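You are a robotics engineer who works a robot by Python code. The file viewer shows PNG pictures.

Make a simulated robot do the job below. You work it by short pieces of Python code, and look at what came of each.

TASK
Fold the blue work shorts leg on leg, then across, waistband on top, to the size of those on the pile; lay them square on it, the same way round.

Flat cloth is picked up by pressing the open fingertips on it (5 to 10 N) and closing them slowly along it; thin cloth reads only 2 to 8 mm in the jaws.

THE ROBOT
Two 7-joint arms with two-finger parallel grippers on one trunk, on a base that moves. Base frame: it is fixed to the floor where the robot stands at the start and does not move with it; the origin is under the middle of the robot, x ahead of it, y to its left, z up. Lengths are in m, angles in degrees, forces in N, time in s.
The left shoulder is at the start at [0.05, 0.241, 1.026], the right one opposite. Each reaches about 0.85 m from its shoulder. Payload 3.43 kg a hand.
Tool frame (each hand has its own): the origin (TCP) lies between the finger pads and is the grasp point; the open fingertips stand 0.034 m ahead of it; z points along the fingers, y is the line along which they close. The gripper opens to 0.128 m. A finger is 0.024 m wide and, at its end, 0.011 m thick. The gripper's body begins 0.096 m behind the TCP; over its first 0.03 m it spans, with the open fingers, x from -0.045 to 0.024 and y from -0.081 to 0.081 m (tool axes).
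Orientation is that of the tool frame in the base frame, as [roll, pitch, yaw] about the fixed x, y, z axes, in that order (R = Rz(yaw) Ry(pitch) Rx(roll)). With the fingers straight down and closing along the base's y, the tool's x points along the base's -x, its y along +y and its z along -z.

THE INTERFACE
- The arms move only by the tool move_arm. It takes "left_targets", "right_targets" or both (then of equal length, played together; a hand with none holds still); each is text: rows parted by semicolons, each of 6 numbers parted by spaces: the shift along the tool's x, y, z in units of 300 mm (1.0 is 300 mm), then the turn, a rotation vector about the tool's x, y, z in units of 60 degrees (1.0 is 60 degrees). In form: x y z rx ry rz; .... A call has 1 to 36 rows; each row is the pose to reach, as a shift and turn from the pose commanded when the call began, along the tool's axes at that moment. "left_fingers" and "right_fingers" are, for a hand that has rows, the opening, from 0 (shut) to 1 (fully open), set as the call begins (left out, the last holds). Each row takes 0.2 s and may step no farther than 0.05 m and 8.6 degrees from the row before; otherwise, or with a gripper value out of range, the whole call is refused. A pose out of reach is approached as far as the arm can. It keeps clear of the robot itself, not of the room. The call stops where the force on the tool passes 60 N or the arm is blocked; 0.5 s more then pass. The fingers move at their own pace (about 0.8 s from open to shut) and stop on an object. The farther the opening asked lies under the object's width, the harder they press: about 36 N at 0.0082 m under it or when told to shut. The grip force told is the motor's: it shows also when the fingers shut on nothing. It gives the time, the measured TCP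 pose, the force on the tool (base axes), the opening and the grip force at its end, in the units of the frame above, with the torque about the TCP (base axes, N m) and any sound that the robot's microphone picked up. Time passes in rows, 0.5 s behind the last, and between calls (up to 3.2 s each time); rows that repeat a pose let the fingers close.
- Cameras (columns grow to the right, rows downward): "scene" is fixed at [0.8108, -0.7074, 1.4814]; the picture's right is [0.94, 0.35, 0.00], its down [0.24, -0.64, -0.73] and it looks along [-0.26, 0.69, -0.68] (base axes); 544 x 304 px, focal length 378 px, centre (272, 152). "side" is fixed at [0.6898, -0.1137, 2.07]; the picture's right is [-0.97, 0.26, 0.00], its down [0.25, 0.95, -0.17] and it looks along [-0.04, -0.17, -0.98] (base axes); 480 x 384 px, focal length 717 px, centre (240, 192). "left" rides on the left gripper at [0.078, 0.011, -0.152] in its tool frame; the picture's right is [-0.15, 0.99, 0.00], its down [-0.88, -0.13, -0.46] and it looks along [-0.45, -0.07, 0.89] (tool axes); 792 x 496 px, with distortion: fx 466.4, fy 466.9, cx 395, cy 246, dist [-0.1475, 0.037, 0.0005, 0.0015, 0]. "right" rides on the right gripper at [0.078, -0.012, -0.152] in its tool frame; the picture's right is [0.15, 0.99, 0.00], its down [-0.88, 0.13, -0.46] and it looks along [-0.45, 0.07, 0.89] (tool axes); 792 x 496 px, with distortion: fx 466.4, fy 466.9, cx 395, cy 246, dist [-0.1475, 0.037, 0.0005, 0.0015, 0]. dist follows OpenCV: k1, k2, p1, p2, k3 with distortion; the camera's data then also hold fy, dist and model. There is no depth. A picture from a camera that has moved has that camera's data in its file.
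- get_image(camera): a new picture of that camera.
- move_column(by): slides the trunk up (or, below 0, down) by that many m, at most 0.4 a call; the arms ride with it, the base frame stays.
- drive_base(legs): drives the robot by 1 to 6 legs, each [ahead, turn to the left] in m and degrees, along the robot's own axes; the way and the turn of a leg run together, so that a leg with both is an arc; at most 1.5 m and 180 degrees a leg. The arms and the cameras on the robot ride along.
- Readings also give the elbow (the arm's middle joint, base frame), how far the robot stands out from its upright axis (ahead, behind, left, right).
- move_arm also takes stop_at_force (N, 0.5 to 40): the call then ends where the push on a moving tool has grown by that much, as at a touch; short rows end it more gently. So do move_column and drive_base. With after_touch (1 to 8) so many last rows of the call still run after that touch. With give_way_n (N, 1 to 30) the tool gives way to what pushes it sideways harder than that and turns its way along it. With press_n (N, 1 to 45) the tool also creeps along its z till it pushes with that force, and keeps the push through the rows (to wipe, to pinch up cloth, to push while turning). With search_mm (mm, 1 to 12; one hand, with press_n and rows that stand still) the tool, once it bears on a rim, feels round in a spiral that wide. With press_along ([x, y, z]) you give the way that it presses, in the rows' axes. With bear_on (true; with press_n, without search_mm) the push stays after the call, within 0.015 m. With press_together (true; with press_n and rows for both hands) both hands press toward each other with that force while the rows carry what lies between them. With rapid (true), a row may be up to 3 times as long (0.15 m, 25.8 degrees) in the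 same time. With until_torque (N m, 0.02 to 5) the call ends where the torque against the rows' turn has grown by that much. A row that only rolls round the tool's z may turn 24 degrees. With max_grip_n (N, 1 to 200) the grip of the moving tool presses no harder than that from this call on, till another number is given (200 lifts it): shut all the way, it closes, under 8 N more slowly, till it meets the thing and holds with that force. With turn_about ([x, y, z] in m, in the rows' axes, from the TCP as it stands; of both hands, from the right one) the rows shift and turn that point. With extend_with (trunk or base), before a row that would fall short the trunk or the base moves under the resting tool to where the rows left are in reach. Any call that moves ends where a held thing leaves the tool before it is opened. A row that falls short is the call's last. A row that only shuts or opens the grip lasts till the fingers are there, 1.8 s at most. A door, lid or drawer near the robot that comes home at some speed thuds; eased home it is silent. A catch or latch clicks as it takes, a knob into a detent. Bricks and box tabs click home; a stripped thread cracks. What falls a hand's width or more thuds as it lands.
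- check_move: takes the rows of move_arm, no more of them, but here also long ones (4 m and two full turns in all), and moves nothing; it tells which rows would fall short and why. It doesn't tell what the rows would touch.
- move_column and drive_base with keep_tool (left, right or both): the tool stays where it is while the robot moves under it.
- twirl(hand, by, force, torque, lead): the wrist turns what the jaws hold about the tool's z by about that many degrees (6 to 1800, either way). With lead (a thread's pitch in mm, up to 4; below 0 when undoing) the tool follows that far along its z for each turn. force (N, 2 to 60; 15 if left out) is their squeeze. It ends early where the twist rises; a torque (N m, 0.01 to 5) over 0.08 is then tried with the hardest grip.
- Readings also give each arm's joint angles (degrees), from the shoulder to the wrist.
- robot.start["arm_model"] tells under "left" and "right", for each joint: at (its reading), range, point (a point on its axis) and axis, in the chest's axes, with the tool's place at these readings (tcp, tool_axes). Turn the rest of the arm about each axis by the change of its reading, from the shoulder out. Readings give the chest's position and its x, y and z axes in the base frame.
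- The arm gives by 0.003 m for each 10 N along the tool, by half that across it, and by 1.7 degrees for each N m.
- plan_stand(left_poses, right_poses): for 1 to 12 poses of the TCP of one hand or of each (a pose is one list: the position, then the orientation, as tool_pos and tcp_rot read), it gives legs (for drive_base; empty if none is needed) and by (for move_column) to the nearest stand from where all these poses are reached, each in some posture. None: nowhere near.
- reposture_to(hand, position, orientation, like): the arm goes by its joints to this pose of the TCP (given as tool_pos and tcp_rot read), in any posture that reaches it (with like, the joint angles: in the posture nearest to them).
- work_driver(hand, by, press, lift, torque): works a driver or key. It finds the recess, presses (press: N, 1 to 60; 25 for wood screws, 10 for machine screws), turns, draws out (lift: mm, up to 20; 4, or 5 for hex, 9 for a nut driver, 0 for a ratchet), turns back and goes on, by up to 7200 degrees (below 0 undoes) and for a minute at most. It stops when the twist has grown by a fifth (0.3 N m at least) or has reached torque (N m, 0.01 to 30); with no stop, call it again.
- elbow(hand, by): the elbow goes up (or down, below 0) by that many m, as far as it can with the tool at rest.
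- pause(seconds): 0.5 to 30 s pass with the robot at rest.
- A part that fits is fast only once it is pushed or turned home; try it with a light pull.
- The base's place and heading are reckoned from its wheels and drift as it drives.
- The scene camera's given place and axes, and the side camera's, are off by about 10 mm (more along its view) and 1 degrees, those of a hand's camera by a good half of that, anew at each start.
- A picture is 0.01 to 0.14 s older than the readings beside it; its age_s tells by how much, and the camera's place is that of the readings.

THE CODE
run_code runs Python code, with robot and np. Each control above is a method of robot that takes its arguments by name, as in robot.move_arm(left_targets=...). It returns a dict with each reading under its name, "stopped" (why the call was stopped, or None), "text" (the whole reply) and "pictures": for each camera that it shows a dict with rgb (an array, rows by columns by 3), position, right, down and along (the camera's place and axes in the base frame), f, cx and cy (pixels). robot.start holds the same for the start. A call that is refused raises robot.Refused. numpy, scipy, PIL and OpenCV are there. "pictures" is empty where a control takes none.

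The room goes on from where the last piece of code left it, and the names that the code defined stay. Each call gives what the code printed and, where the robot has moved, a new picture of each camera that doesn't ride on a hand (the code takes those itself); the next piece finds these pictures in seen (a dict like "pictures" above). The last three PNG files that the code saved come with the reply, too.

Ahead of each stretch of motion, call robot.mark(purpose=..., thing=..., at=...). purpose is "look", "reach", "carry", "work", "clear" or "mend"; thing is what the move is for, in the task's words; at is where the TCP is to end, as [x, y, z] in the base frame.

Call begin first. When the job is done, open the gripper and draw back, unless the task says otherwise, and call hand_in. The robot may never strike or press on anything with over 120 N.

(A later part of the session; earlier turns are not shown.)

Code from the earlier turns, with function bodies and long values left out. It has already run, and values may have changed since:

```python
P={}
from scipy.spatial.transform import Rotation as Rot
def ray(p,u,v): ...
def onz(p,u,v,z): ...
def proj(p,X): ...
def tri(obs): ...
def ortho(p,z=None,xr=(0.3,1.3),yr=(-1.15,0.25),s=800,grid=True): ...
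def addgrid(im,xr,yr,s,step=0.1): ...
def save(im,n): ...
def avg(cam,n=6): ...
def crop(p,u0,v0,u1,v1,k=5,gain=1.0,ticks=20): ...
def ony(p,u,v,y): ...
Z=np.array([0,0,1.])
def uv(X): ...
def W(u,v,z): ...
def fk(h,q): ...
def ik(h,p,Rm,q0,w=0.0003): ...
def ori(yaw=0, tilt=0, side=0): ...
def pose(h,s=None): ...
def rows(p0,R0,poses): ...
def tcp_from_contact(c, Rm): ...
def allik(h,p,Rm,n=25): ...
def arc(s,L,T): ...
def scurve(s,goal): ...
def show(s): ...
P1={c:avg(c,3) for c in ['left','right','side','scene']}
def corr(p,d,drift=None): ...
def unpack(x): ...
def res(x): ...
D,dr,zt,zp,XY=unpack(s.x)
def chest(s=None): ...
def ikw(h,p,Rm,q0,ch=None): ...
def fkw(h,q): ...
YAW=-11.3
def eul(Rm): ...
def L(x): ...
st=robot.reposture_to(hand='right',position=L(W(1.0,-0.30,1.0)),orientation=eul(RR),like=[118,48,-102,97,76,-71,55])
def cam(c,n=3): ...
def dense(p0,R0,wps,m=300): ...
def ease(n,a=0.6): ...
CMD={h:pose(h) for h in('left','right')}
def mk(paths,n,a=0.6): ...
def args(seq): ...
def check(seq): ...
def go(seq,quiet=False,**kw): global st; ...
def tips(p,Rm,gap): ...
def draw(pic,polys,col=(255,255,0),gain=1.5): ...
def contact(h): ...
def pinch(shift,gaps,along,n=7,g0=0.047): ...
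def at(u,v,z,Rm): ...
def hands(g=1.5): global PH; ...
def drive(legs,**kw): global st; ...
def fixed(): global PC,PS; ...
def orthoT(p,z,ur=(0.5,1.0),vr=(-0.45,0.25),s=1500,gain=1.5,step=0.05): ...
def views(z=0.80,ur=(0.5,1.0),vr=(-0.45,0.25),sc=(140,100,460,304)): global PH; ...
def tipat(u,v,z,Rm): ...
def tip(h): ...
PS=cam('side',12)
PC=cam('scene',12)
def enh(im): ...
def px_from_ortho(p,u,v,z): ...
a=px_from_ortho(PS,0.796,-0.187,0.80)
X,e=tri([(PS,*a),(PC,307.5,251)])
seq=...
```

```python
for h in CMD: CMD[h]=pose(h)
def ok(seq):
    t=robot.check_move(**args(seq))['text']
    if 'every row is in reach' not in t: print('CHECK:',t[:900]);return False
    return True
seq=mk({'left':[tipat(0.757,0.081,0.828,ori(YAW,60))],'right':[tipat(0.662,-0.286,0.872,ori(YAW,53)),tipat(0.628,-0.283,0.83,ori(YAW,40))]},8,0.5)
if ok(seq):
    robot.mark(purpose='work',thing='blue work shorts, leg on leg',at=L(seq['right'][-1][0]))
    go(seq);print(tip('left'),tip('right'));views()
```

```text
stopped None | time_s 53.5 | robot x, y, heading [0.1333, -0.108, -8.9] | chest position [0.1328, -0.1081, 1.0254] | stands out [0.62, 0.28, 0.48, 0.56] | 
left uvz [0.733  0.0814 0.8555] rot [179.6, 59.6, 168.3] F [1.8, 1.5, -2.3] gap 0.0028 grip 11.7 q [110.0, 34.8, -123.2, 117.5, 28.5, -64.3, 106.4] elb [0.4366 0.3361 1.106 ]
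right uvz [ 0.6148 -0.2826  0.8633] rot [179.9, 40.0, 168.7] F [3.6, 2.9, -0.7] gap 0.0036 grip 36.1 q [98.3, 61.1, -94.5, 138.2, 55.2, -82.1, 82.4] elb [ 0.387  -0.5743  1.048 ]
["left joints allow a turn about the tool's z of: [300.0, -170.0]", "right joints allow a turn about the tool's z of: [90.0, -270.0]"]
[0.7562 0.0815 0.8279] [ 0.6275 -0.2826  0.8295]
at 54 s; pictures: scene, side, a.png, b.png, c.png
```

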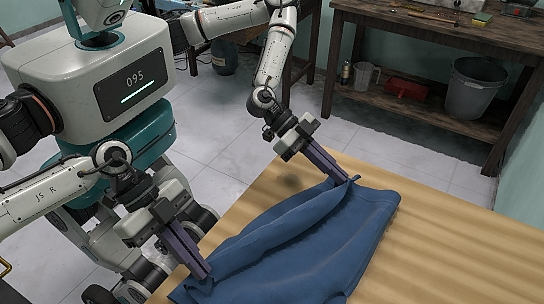

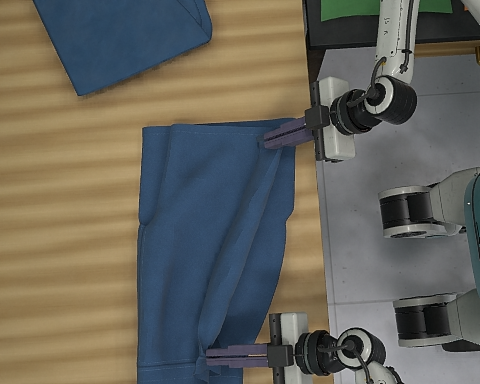

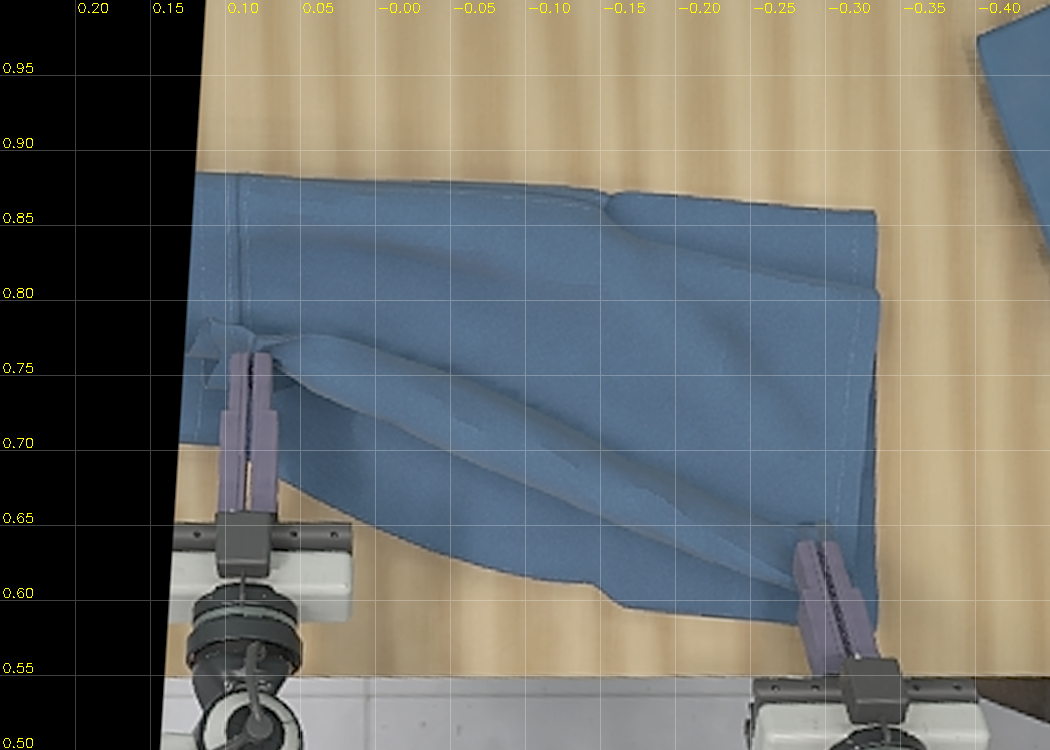

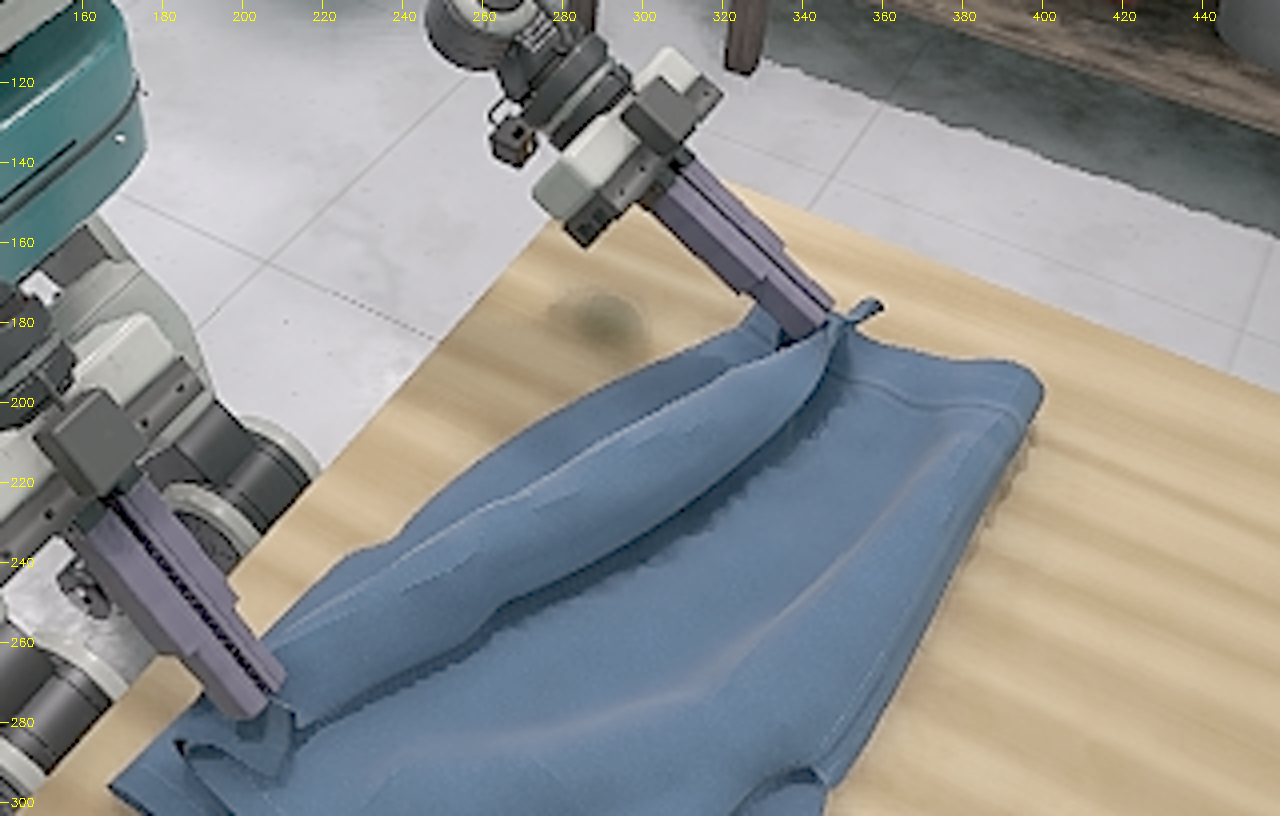

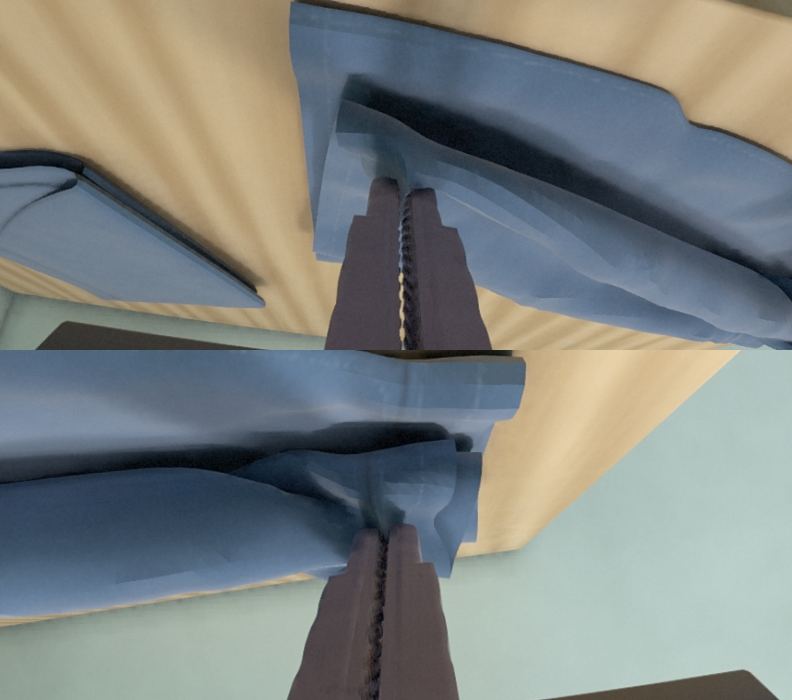

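```python
s0={h:[CMD[h]]*2 for h in CMD}
s1=mk({'left':[tipat(0.715,0.086,0.865,ori(YAW,52)),tipat(0.69,0.11,0.96,ori(YAW,25))],'right':[tipat(0.602,-0.292,0.875,ori(YAW,28)),tipat(0.61,-0.34,0.97,ori(YAW,10))]},9,0.5)
seq={h:s0[h]+s1[h] for h in s0}
if ok(seq):
    robot.mark(purpose='clear',thing='blue work shorts',at=L(seq['right'][-1][0]))
    go(seq,left_fingers=0.047/0.128,right_fingers=0.047/0.128);views()
```

```text
stopped None | time_s 61.2 | robot x, y, heading [0.1333, -0.108, -8.9] | chest position [0.1327, -0.1081, 1.0252] | stands out [0.57, 0.28, 0.48, 0.54] | 
left uvz [0.6871 0.1105 0.9957] rot [179.8, 24.7, 168.3] F [1.9, 0.8, -4.6] gap 0.0472 grip 0.1 q [130.4, 35.4, -111.0, 95.2, 102.5, -76.7, 53.6] elb [0.3909 0.3351 1.191 ]
right uvz [ 0.6154 -0.3395  1.0059] rot [-180.0, 10.2, 168.9] F [-0.1, 1.8, -1.2] gap 0.047 grip 0.0 q [115.5, 53.8, -83.4, 100.5, 102.5, -107.0, 51.0] elb [ 0.3986 -0.5506  1.113 ]
["left joints allow a turn about the tool's z of: [220.0, -120.0]", "right joints allow a turn about the tool's z of: [120.0, -220.0]"]
at 61 s; pictures: scene, side, a.png, b.png, c.png
```

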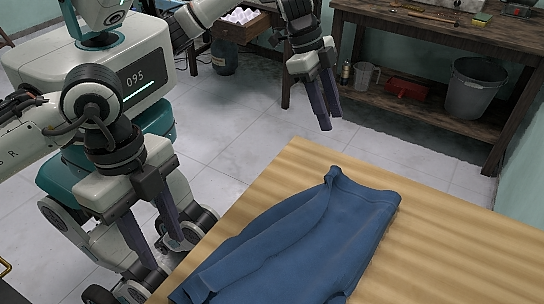

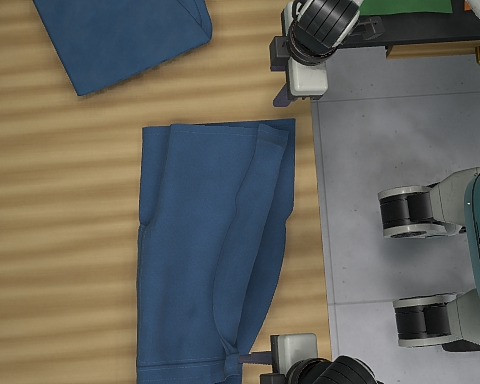

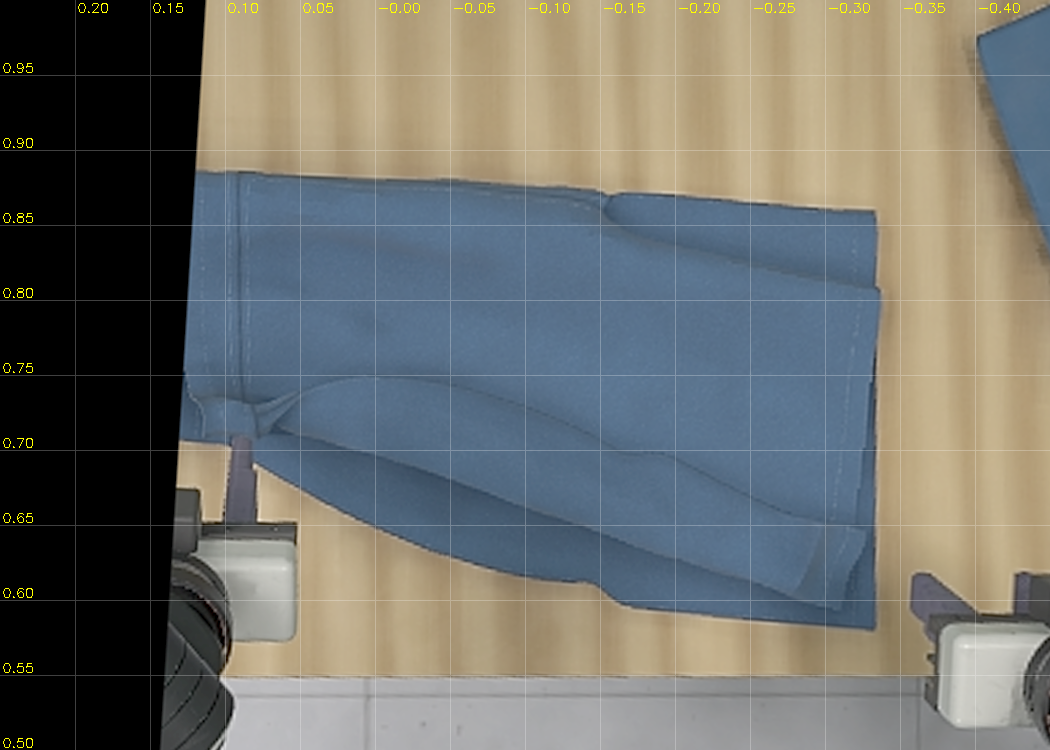

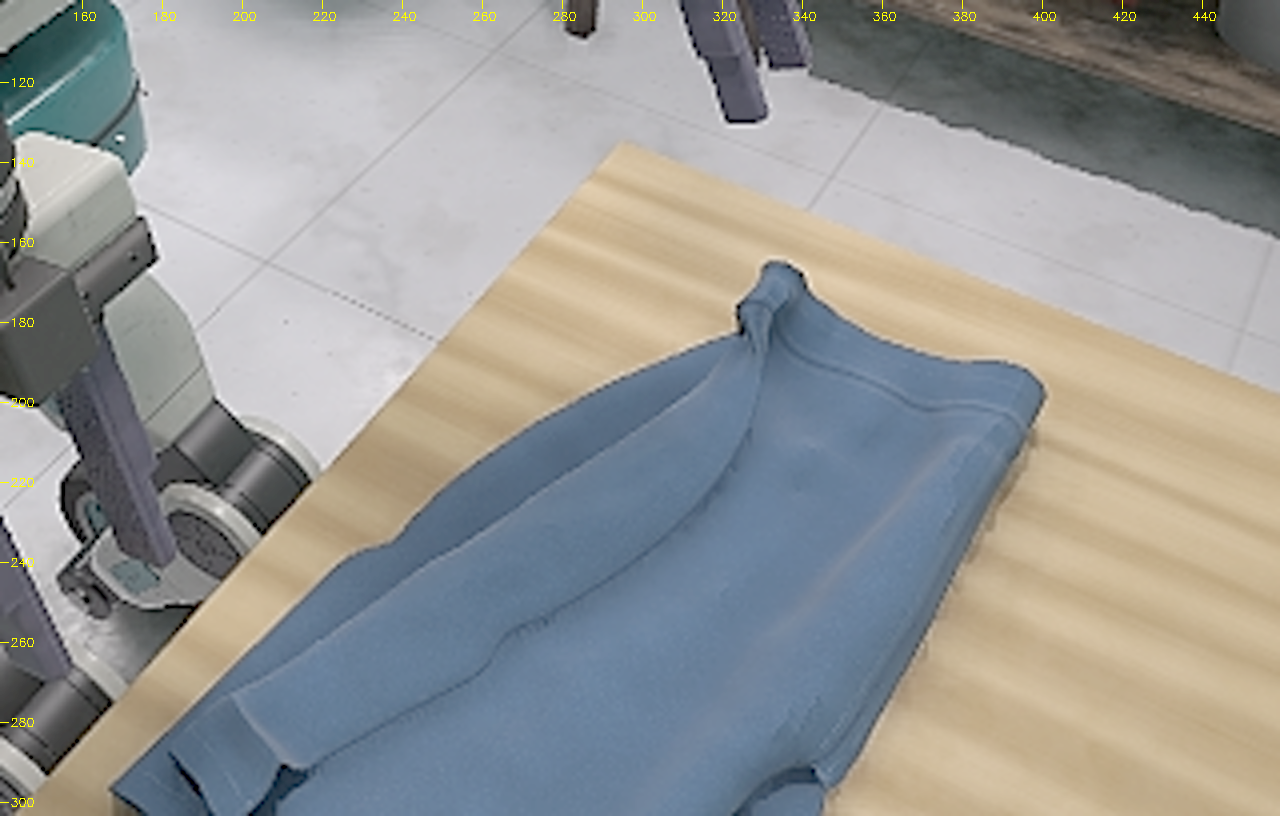

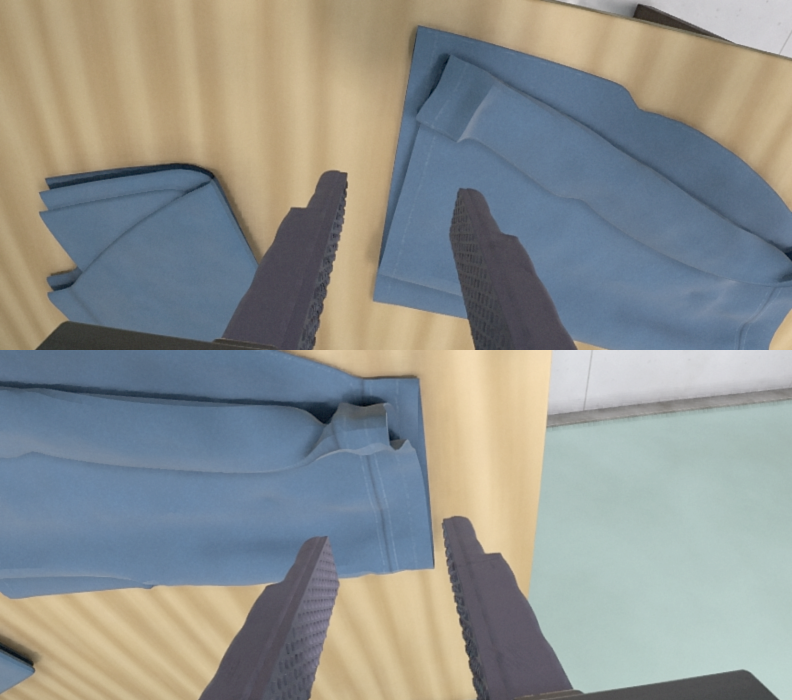

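```python
PH={c:cam(c,10) for c in ['right','left']}
save(crop(PH['right'],360,10,792,330,3,1.5),'a.png');save(crop(PH['left'],0,0,480,260,2,1.5),'b.png')
A_=orthoT(PH['right'],0.79,(0.52,0.92),(-0.38,0.17));B_=orthoT(PS,0.79,(0.52,0.92),(-0.38,0.17))
save(np.vstack([A_,B_]),'c.png')
```

```text
at 61 s; pictures: a.png, b.png, c.png
```

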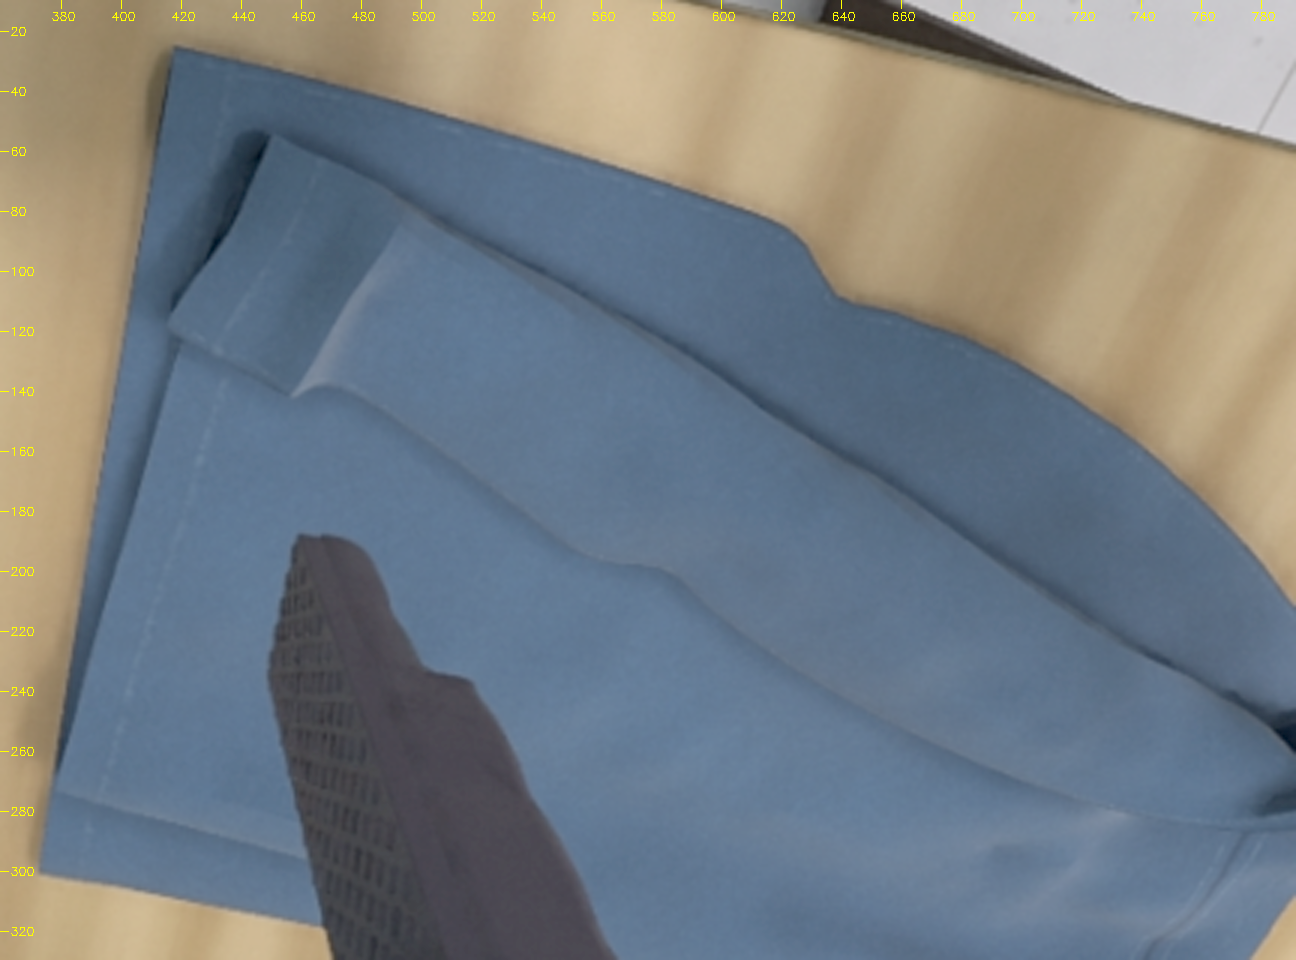

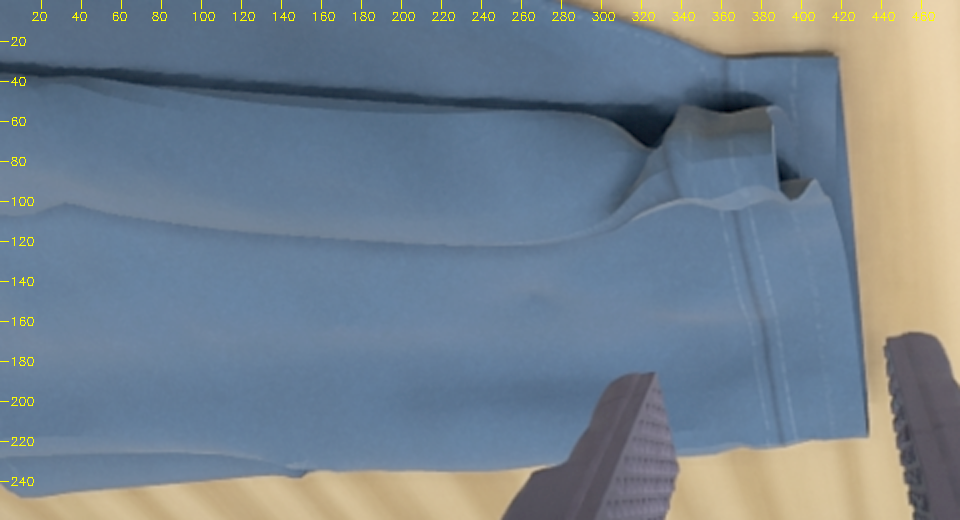

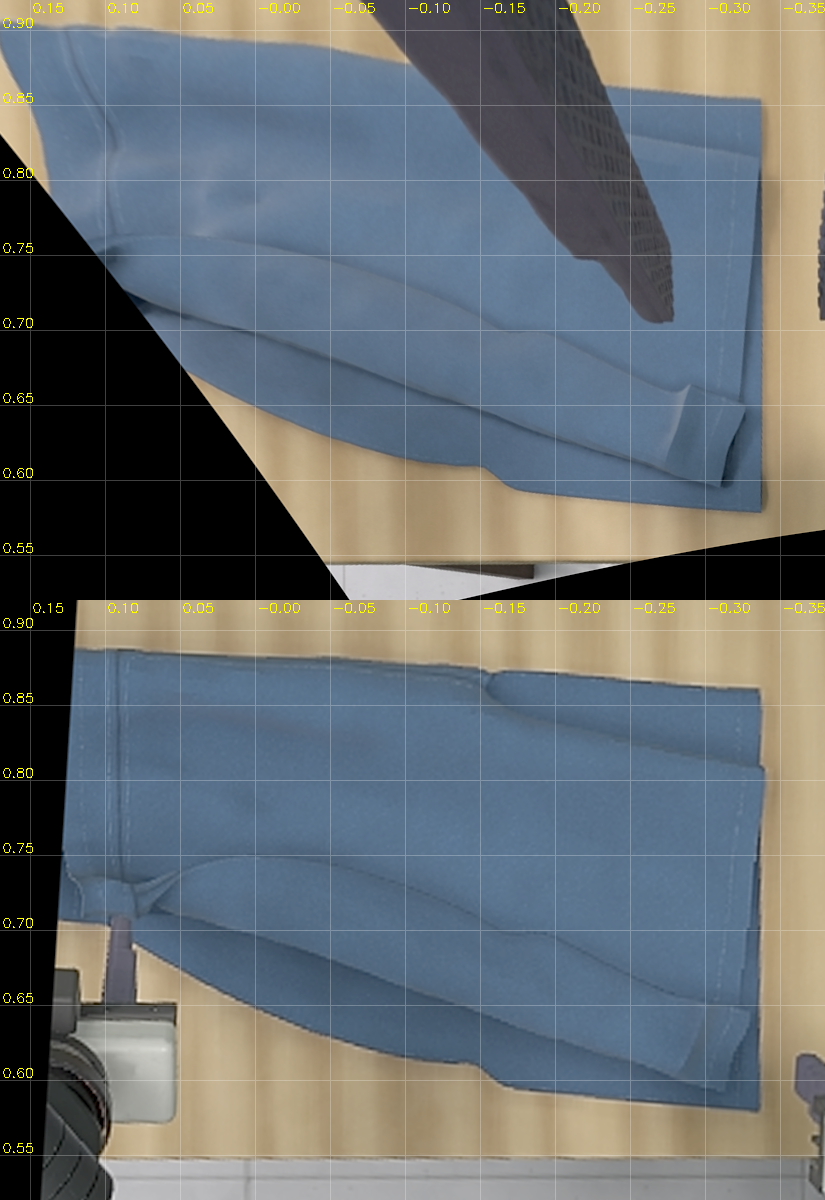

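```python
so=lambda u,v:px_from_ortho(PS,u,v,0.79)
R_,L_=PH['right'],PH['left']
for n,o in dict(nearOut=[(R_,417.5,25),(PS,*so(0.580,-0.336)),(PC,166.7,296.7)],nearIn=[(R_,373,300.5),(PS,*so(0.860,-0.337))],topIn=[(R_,378,273),(PS,*so(0.808,-0.339))],
  flapC=[(R_,416,117),(PS,*so(0.647,-0.330))],ridge=[(R_,457,141),(PC,209.5,291)],creaseHem=[(R_,450,55),(PC,182,287)],notch=[(R_,582,199),(PC,266,258),(L_,32,101)],notchNear=[(R_,638,109),(PC,239,236.5),(PS,*so(0.611,-0.148))],
  wbseam=[(L_,369,104),(PC,331,174)],wbNear=[(L_,361,29),(PS,*so(0.699,0.094))],seamFold=[(L_,391,222),(PS,*so(0.886,0.092))]).items():
    X,e=tri(o);print(n,uv(X),e)
```

```text
nearOut [ 0.5791 -0.3377  0.7858] [array([-0.9, -0.6]), array([ 0.3, -0.3]), array([ 0.8, -0.3])]
nearIn [ 0.8602 -0.3372  0.7843] [array([-1.2,  0.4]), array([0.3, 0.7])]
topIn [ 0.8072 -0.3363  0.7992] [array([-0.1,  0. ]), array([0. , 0.1])]
flapC [ 0.6466 -0.3275  0.796 ] [array([-1.1,  0.7]), array([0.4, 0.4])]
ridge [ 0.6529 -0.2947  0.8132] [array([-1. , -0.5]), array([ 0.3, -0.4])]
creaseHem [ 0.5946 -0.3108  0.7954] [array([-0.5, -0.2]), array([ 0.2, -0.1])]
notch [ 0.6975 -0.1679  0.7908] [array([-0.4, -0.3]), array([ 0.2, -0.2]), array([-0.3, -0.1])]
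notchNear [ 0.6118 -0.1485  0.7806] [array([-1.2, -0.6]), array([-0.4, -0.6]), array([-0.8,  0.5])]
wbseam [0.7253 0.0906 0.8344] [array([-7.8, -6.8]), array([ 2.6, -1.1])]
wbNear [0.6992 0.095  0.7905] [array([-1.4, -0.2]), array([-0.1,  0.6])]
seamFold [0.8832 0.0896 0.807 ] [array([1.6, 0. ]), array([ 0.1, -0.9])]
at 61 s; pictures: none, as the robot has not moved
```

```python
def endat(X,Rm): return (np.array(X)-Rm[:,2]*0.034,Rm)
def end(h):
    p,Rm=pose(h);return uv(p+Rm[:,2]*0.034)
cs=W(0.309,0.951,0);cn=W(0.951,-0.309,0);c0_=W(0.595,-0.31,0)
RS=ori(YAW-18,0)
def sw(s,o,z,Rm=RS): return endat(c0_+cs*s+cn*o+z*Z,Rm)
SL,SR=0.365,0.106
seq=mk({'left':[sw(SL,0.075,0.87),sw(SL,0.082,0.80),sw(SL,0.080,0.788)],'right':[sw(SR,0.075,0.87),sw(SR,0.082,0.80),sw(SR,0.080,0.787)]},12,0.8)
for o,z in ((0.07,0.787),(0.056,0.787),(0.04,0.788),(0.026,0.789),(0.02,0.789)):
    seq['left'].append(sw(SL,o,z+0.001));seq['right'].append(sw(SR,o,z))
if ok(seq):
    robot.mark(purpose='mend',thing='blue work shorts, folded-back edge',at=L(seq['right'][-1][0]))
    go(seq,left_fingers=1,right_fingers=1);print(end('left'),end('right'));views()
```

```text
CHECK: left hand would fall short: row 8, 9, 10, 11 (row 8: the arm is stretched; short by 0.012 m and 1.0 degrees; another posture of the arm reaches the last pose; with extend_with the robot looks for a place from which the rows are in reach)
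at 61 s; pictures: scene, side
```

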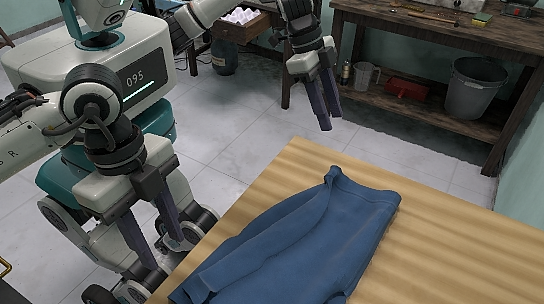

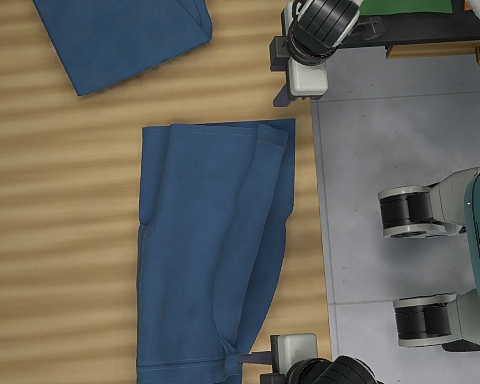

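```python
save(crop(P1['scene'],0,140,200,304,5,1.5),'a.png');save(crop(PC,0,100,230,304,5,1.5),'b.png');save(crop(PS,290,0,480,384,3,1.6),'c.png')
for z in (0.3,0.4):
    print(z,[uv(onz(PS,*q,z)).round(3) for q in ((380,190),(383,237),(395,300),(398,346))])
for z in (0.6,0.7): print('drawer',uv(onz(PS,387,58,z)),uv(onz(PS,479,53,z)),uv(onz(P1['side'],478,52,z)))
print(uv(np.array(st['chest position'])))
```

```text
0.3 [array([ 0.334, -0.274,  0.3  ]), array([ 0.338, -0.156,  0.3  ]), array([ 0.324, -0.001,  0.3  ]), array([0.327, 0.109, 0.3  ])]
0.4 [array([ 0.355, -0.258,  0.4  ]), array([ 0.358, -0.146,  0.4  ]), array([0.345, 0.001, 0.4  ]), array([0.348, 0.104, 0.4  ])]
drawer [ 0.3534 -0.5103  0.6   ] [ 0.1548 -0.5092  0.6   ] [ 0.1505 -0.5097  0.6   ]
drawer [ 0.3769 -0.4739  0.7   ] [ 0.1919 -0.4729  0.7   ] [ 0.1878 -0.4734  0.7   ]
[ 0.1513 -0.08    1.0252]
at 61 s; pictures: a.png, b.png, c.png
```

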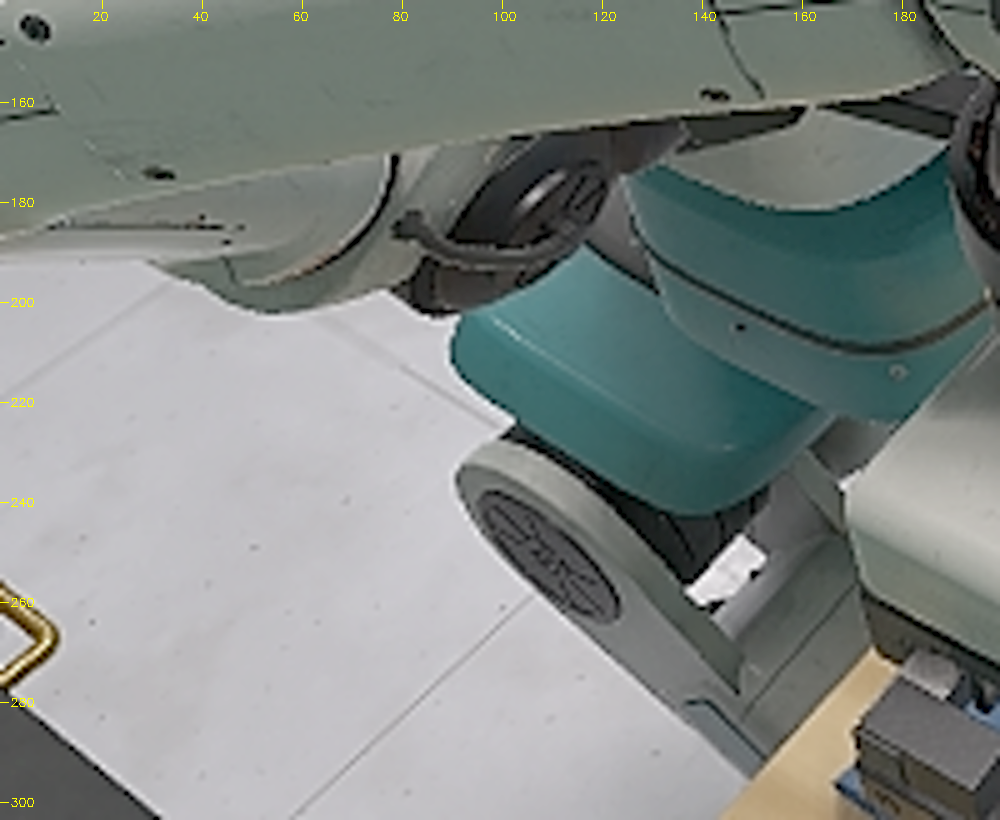

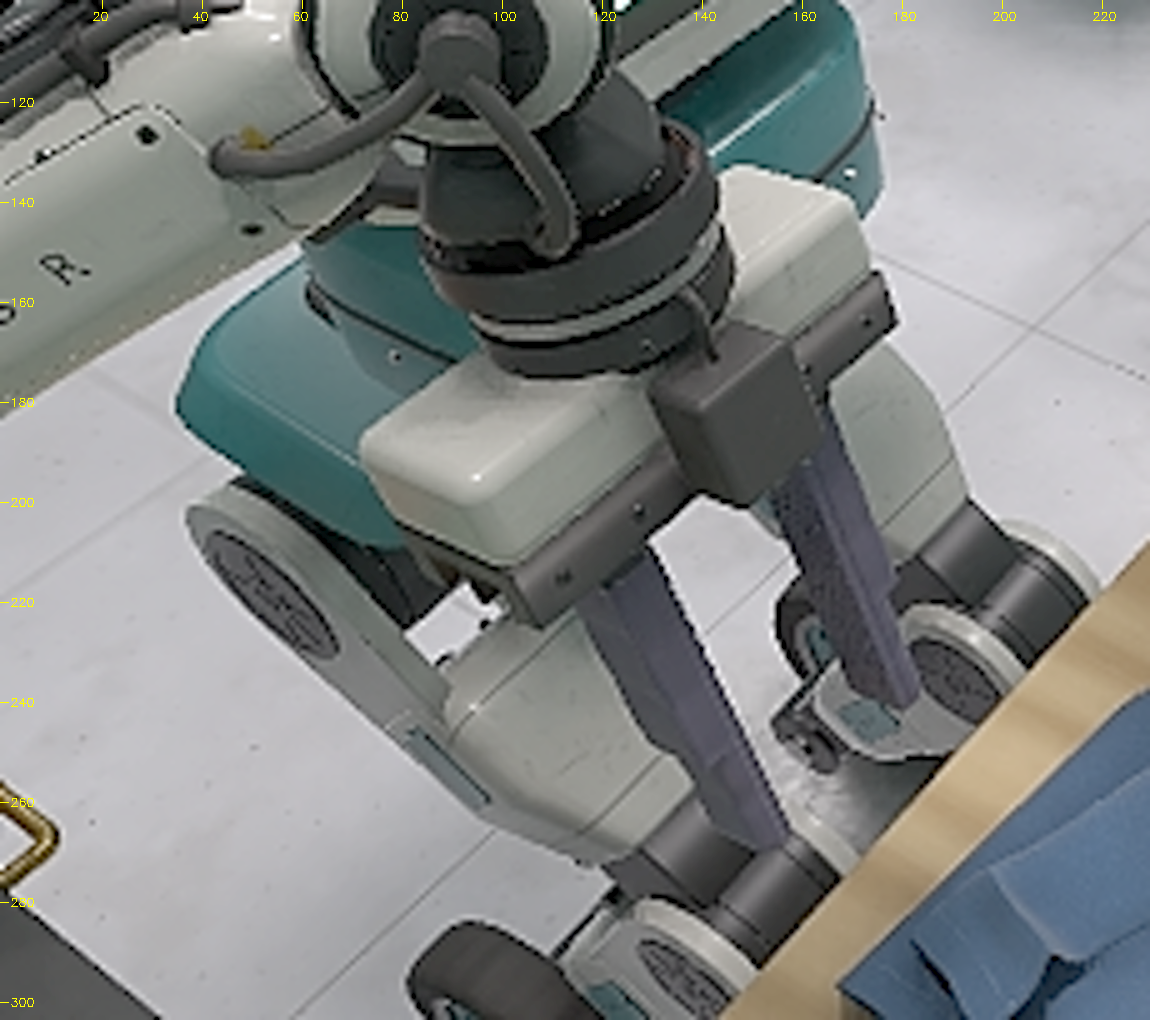

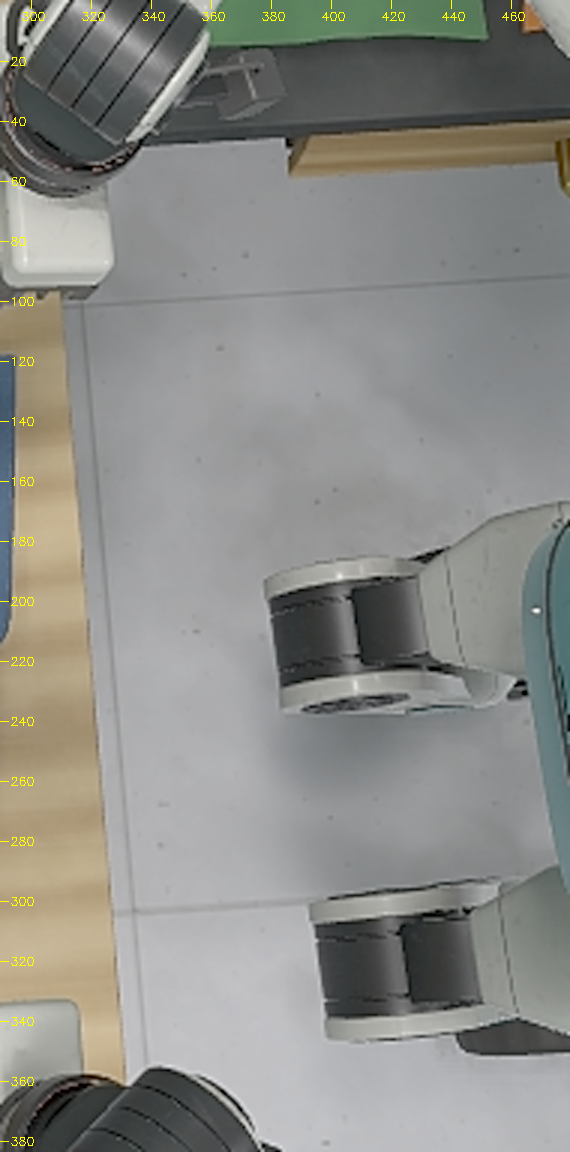

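```python
def inbody(p,b):
    Rz=Rot.from_euler('z',-b[2],degrees=True).as_matrix();q=dict(p)
    q.update(position=Rz@(p['position']-np.array([b[0],b[1],0])),right=Rz@p['right'],down=Rz@p['down'],along=Rz@p['along']);return q
s0_=inbody(corr(P['scene'],D['scene']),(0,0,0));s1_=inbody(corr(P1['scene'],D['scene']),(0.3504,-0.1424,-9));s2_=inbody(PC,(0.1327,-0.1081,-8.9))
for n,o in dict(backcorner=[(s0_,28,154),(s1_,90,211),(s2_,35,181)],frontlow=[(s0_,76,173),(s1_,139,242),(s2_,80,209)],hiphub=[(s0_,48,187),(s1_,109,250),(s2_,54,218)],dotside=[(s0_,75.5,132),(s1_,147.5,205),(s2_,79,171)],dotfront=[(s0_,120.5,127),(s2_,169.5,134)]).items(): print(n,tri(o))
X,e=tri([(PC,10,267),(PS,479,62)]);print('handle',uv(X),e)
sd=inbody(corr(P1['side'],D['side']),(0.3504,-0.1424,-9));sd2=inbody(PS,(0.1327,-0.1081,-8.9))
for z in (0.75,0.8,0.85): print(z,onz(sd2,464.5,210,z),onz(sd2,474,280,z),onz(sd,352,270,z),onz(sd,358,330,z))
```

```text
backcorner (array([-0.1722, -0.1752,  0.7127]), [array([ 0.3, -0.1]), array([-0.5,  0.2]), array([ 0.2, -0.1])])
frontlow (array([-0.0154, -0.1676,  0.6775]), [array([-0.4,  0.3]), array([0.6, 0.1]), array([-0.1, -0.5])])
hiphub (array([-0.1125, -0.2041,  0.617 ]), [array([1.2, 0.1]), array([-0.8,  0.2]), array([-0.3, -0.3])])
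dotside (array([ 0.0463, -0.1531,  0.8425]), [array([0.6, 0.3]), array([-0.3,  0.3]), array([-0.3, -0.7])])
dotfront (array([-1.0205,  1.0173, -0.3108]), [array([6.2, 0.3]), array([-6. , -0.8])])
handle [ 0.1974 -0.4522  0.7187] [array([ 2.8, -0.1]), array([ 1.6, -2.3])]
0.75 [ 0.1194 -0.0765  0.75  ] [0.1225 0.0531 0.75  ] [0.1212 0.0125 0.75  ] [0.1243 0.1207 0.75  ]
0.8 [ 0.1358 -0.0705  0.8   ] [0.1388 0.0541 0.8   ] [0.1291 0.0151 0.8   ] [0.1321 0.1192 0.8   ]
0.85 [ 0.1521 -0.0646  0.85  ] [0.155  0.0552 0.85  ] [0.137  0.0177 0.85  ] [0.1399 0.1176 0.85  ]
at 61 s; pictures: none, as the robot has not moved
```

```python
g=W(0.255,-0.12,0)
legs=scurve(np.array(st['robot x, y, heading']),np.array([g[0],g[1],-11.3]));print(legs)
robot.mark(purpose='mend',thing='blue work shorts, folded-back edge',at=L(pose('right')[0]+W(0.1,-0.06,0)))
drive([[float(a),float(b)] for a,b in legs])
print(uv(np.array(st['chest position'])))
PH={c:cam(c,4) for c in ['right','left']}
print(uv(onz(PH['right'],400,100,0.785)))
save(orthoT(PH['right'],0.785,(0.52,1.1),(-0.75,0.0),1200),'a.png');save(orthoT(PH['left'],0.785,(0.52,1.1),(-0.4,0.25),1200),'b.png')
```

```text
[[np.float64(0.0568), np.float64(-46.21)], [np.float64(0.0568), np.float64(43.81)]]
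stopped None | time_s 65.8 | robot x, y, heading [0.2267, -0.1665, -10.6] | chest position [0.2267, -0.1658, 1.0252] | stands out [0.57, 0.28, 0.48, 0.54] | 
left uvz [0.7949 0.058  0.9956] rot [179.7, 24.8, 167.4] F [0.9, 2.2, -2.7] gap 0.0472 grip 0.0 q [130.4, 35.3, -110.9, 95.4, 102.2, -76.9, 54.4] elb [0.5049 0.2906 1.191 ]
right uvz [ 0.7118 -0.3899  1.0052] rot [180.0, 10.2, 167.4] F [-0.1, 1.0, -1.3] gap 0.047 grip 0.0 q [115.3, 53.9, -83.3, 100.6, 102.4, -107.0, 51.1] elb [ 0.49   -0.5945  1.112 ]
[ 0.2548 -0.1182  1.0252]
[ 0.7346 -0.3916  0.785 ]
at 66 s; pictures: scene, side, a.png, b.png
```

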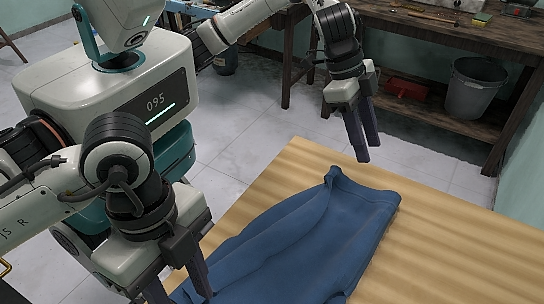

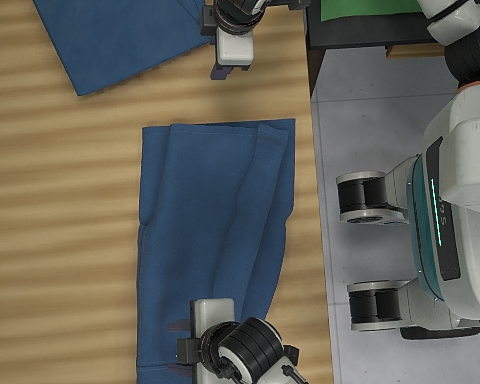

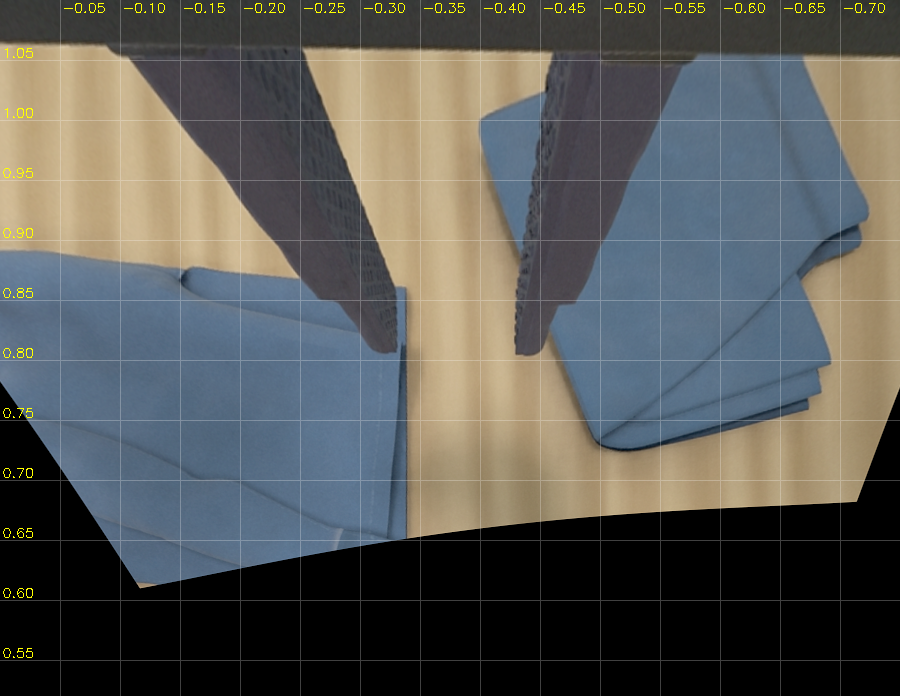

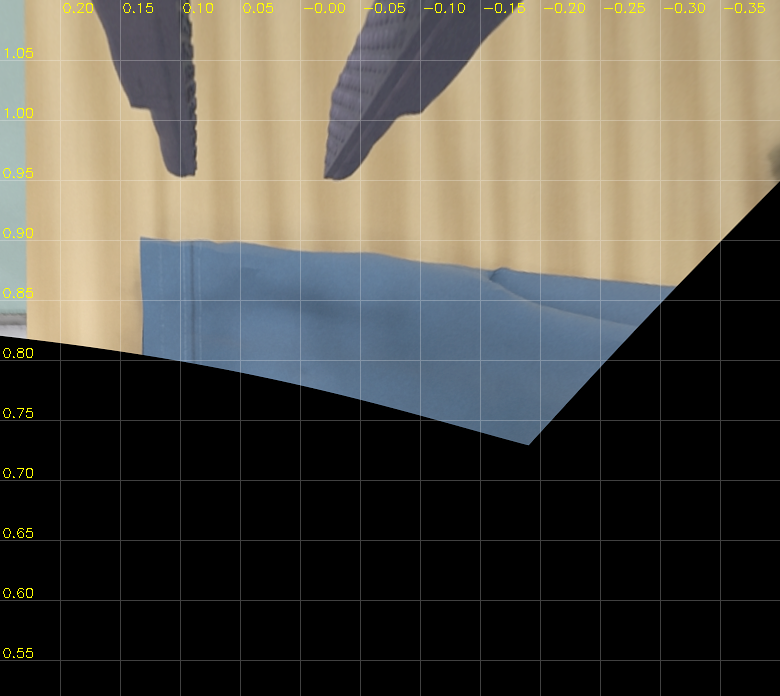

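```python
PPILE=PH['right']
seq=mk({'left':[sw(SL,0.080,0.87),sw(SL,0.082,0.805),sw(SL,0.080,0.788)],'right':[sw(SR,0.078,0.87),sw(SR,0.082,0.805),sw(SR,0.080,0.787)]},11,0.8)
for o,z in ((0.07,0.787),(0.056,0.787),(0.04,0.788),(0.026,0.789),(0.02,0.789)):
    seq['left'].append(sw(SL,o,z+0.001));seq['right'].append(sw(SR,o,z))
if ok(seq):
    robot.mark(purpose='mend',thing='blue work shorts, folded-back edge',at=L(seq['right'][-1][0]))
    go(seq,left_fingers=1,right_fingers=1);print(end('left'),end('right'));views()
```

```text
stopped None | time_s 69.5 | robot x, y, heading [0.2267, -0.1665, -10.6] | chest position [0.2268, -0.1659, 1.0249] | stands out [0.52, 0.28, 0.46, 0.45] | 
left uvz [0.7265 0.031  0.8242] rot [-179.9, 0.1, 150.7] F [2.9, -2.2, -1.0] gap 0.1276 grip 0.0 q [112.8, 31.0, -114.3, 96.5, 108.5, -76.4, 40.3] elb [0.5566 0.2713 1.124 ]
right uvz [ 0.6468 -0.2153  0.8236] rot [-179.8, 0.1, 150.6] F [0.6, 0.2, -0.5] gap 0.128 grip 0.1 q [99.1, 33.0, -93.7, 113.2, 97.4, -88.4, 98.7] elb [ 0.5775 -0.5067  1.0671]
["left joints allow a turn about the tool's z of: [210.0, -140.0]", "right joints allow a turn about the tool's z of: [70.0, -270.0]"]
[0.7266 0.0309 0.7902] [ 0.6469 -0.2155  0.7896]
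at 69 s; pictures: scene, side, a.png, b.png, c.png
```

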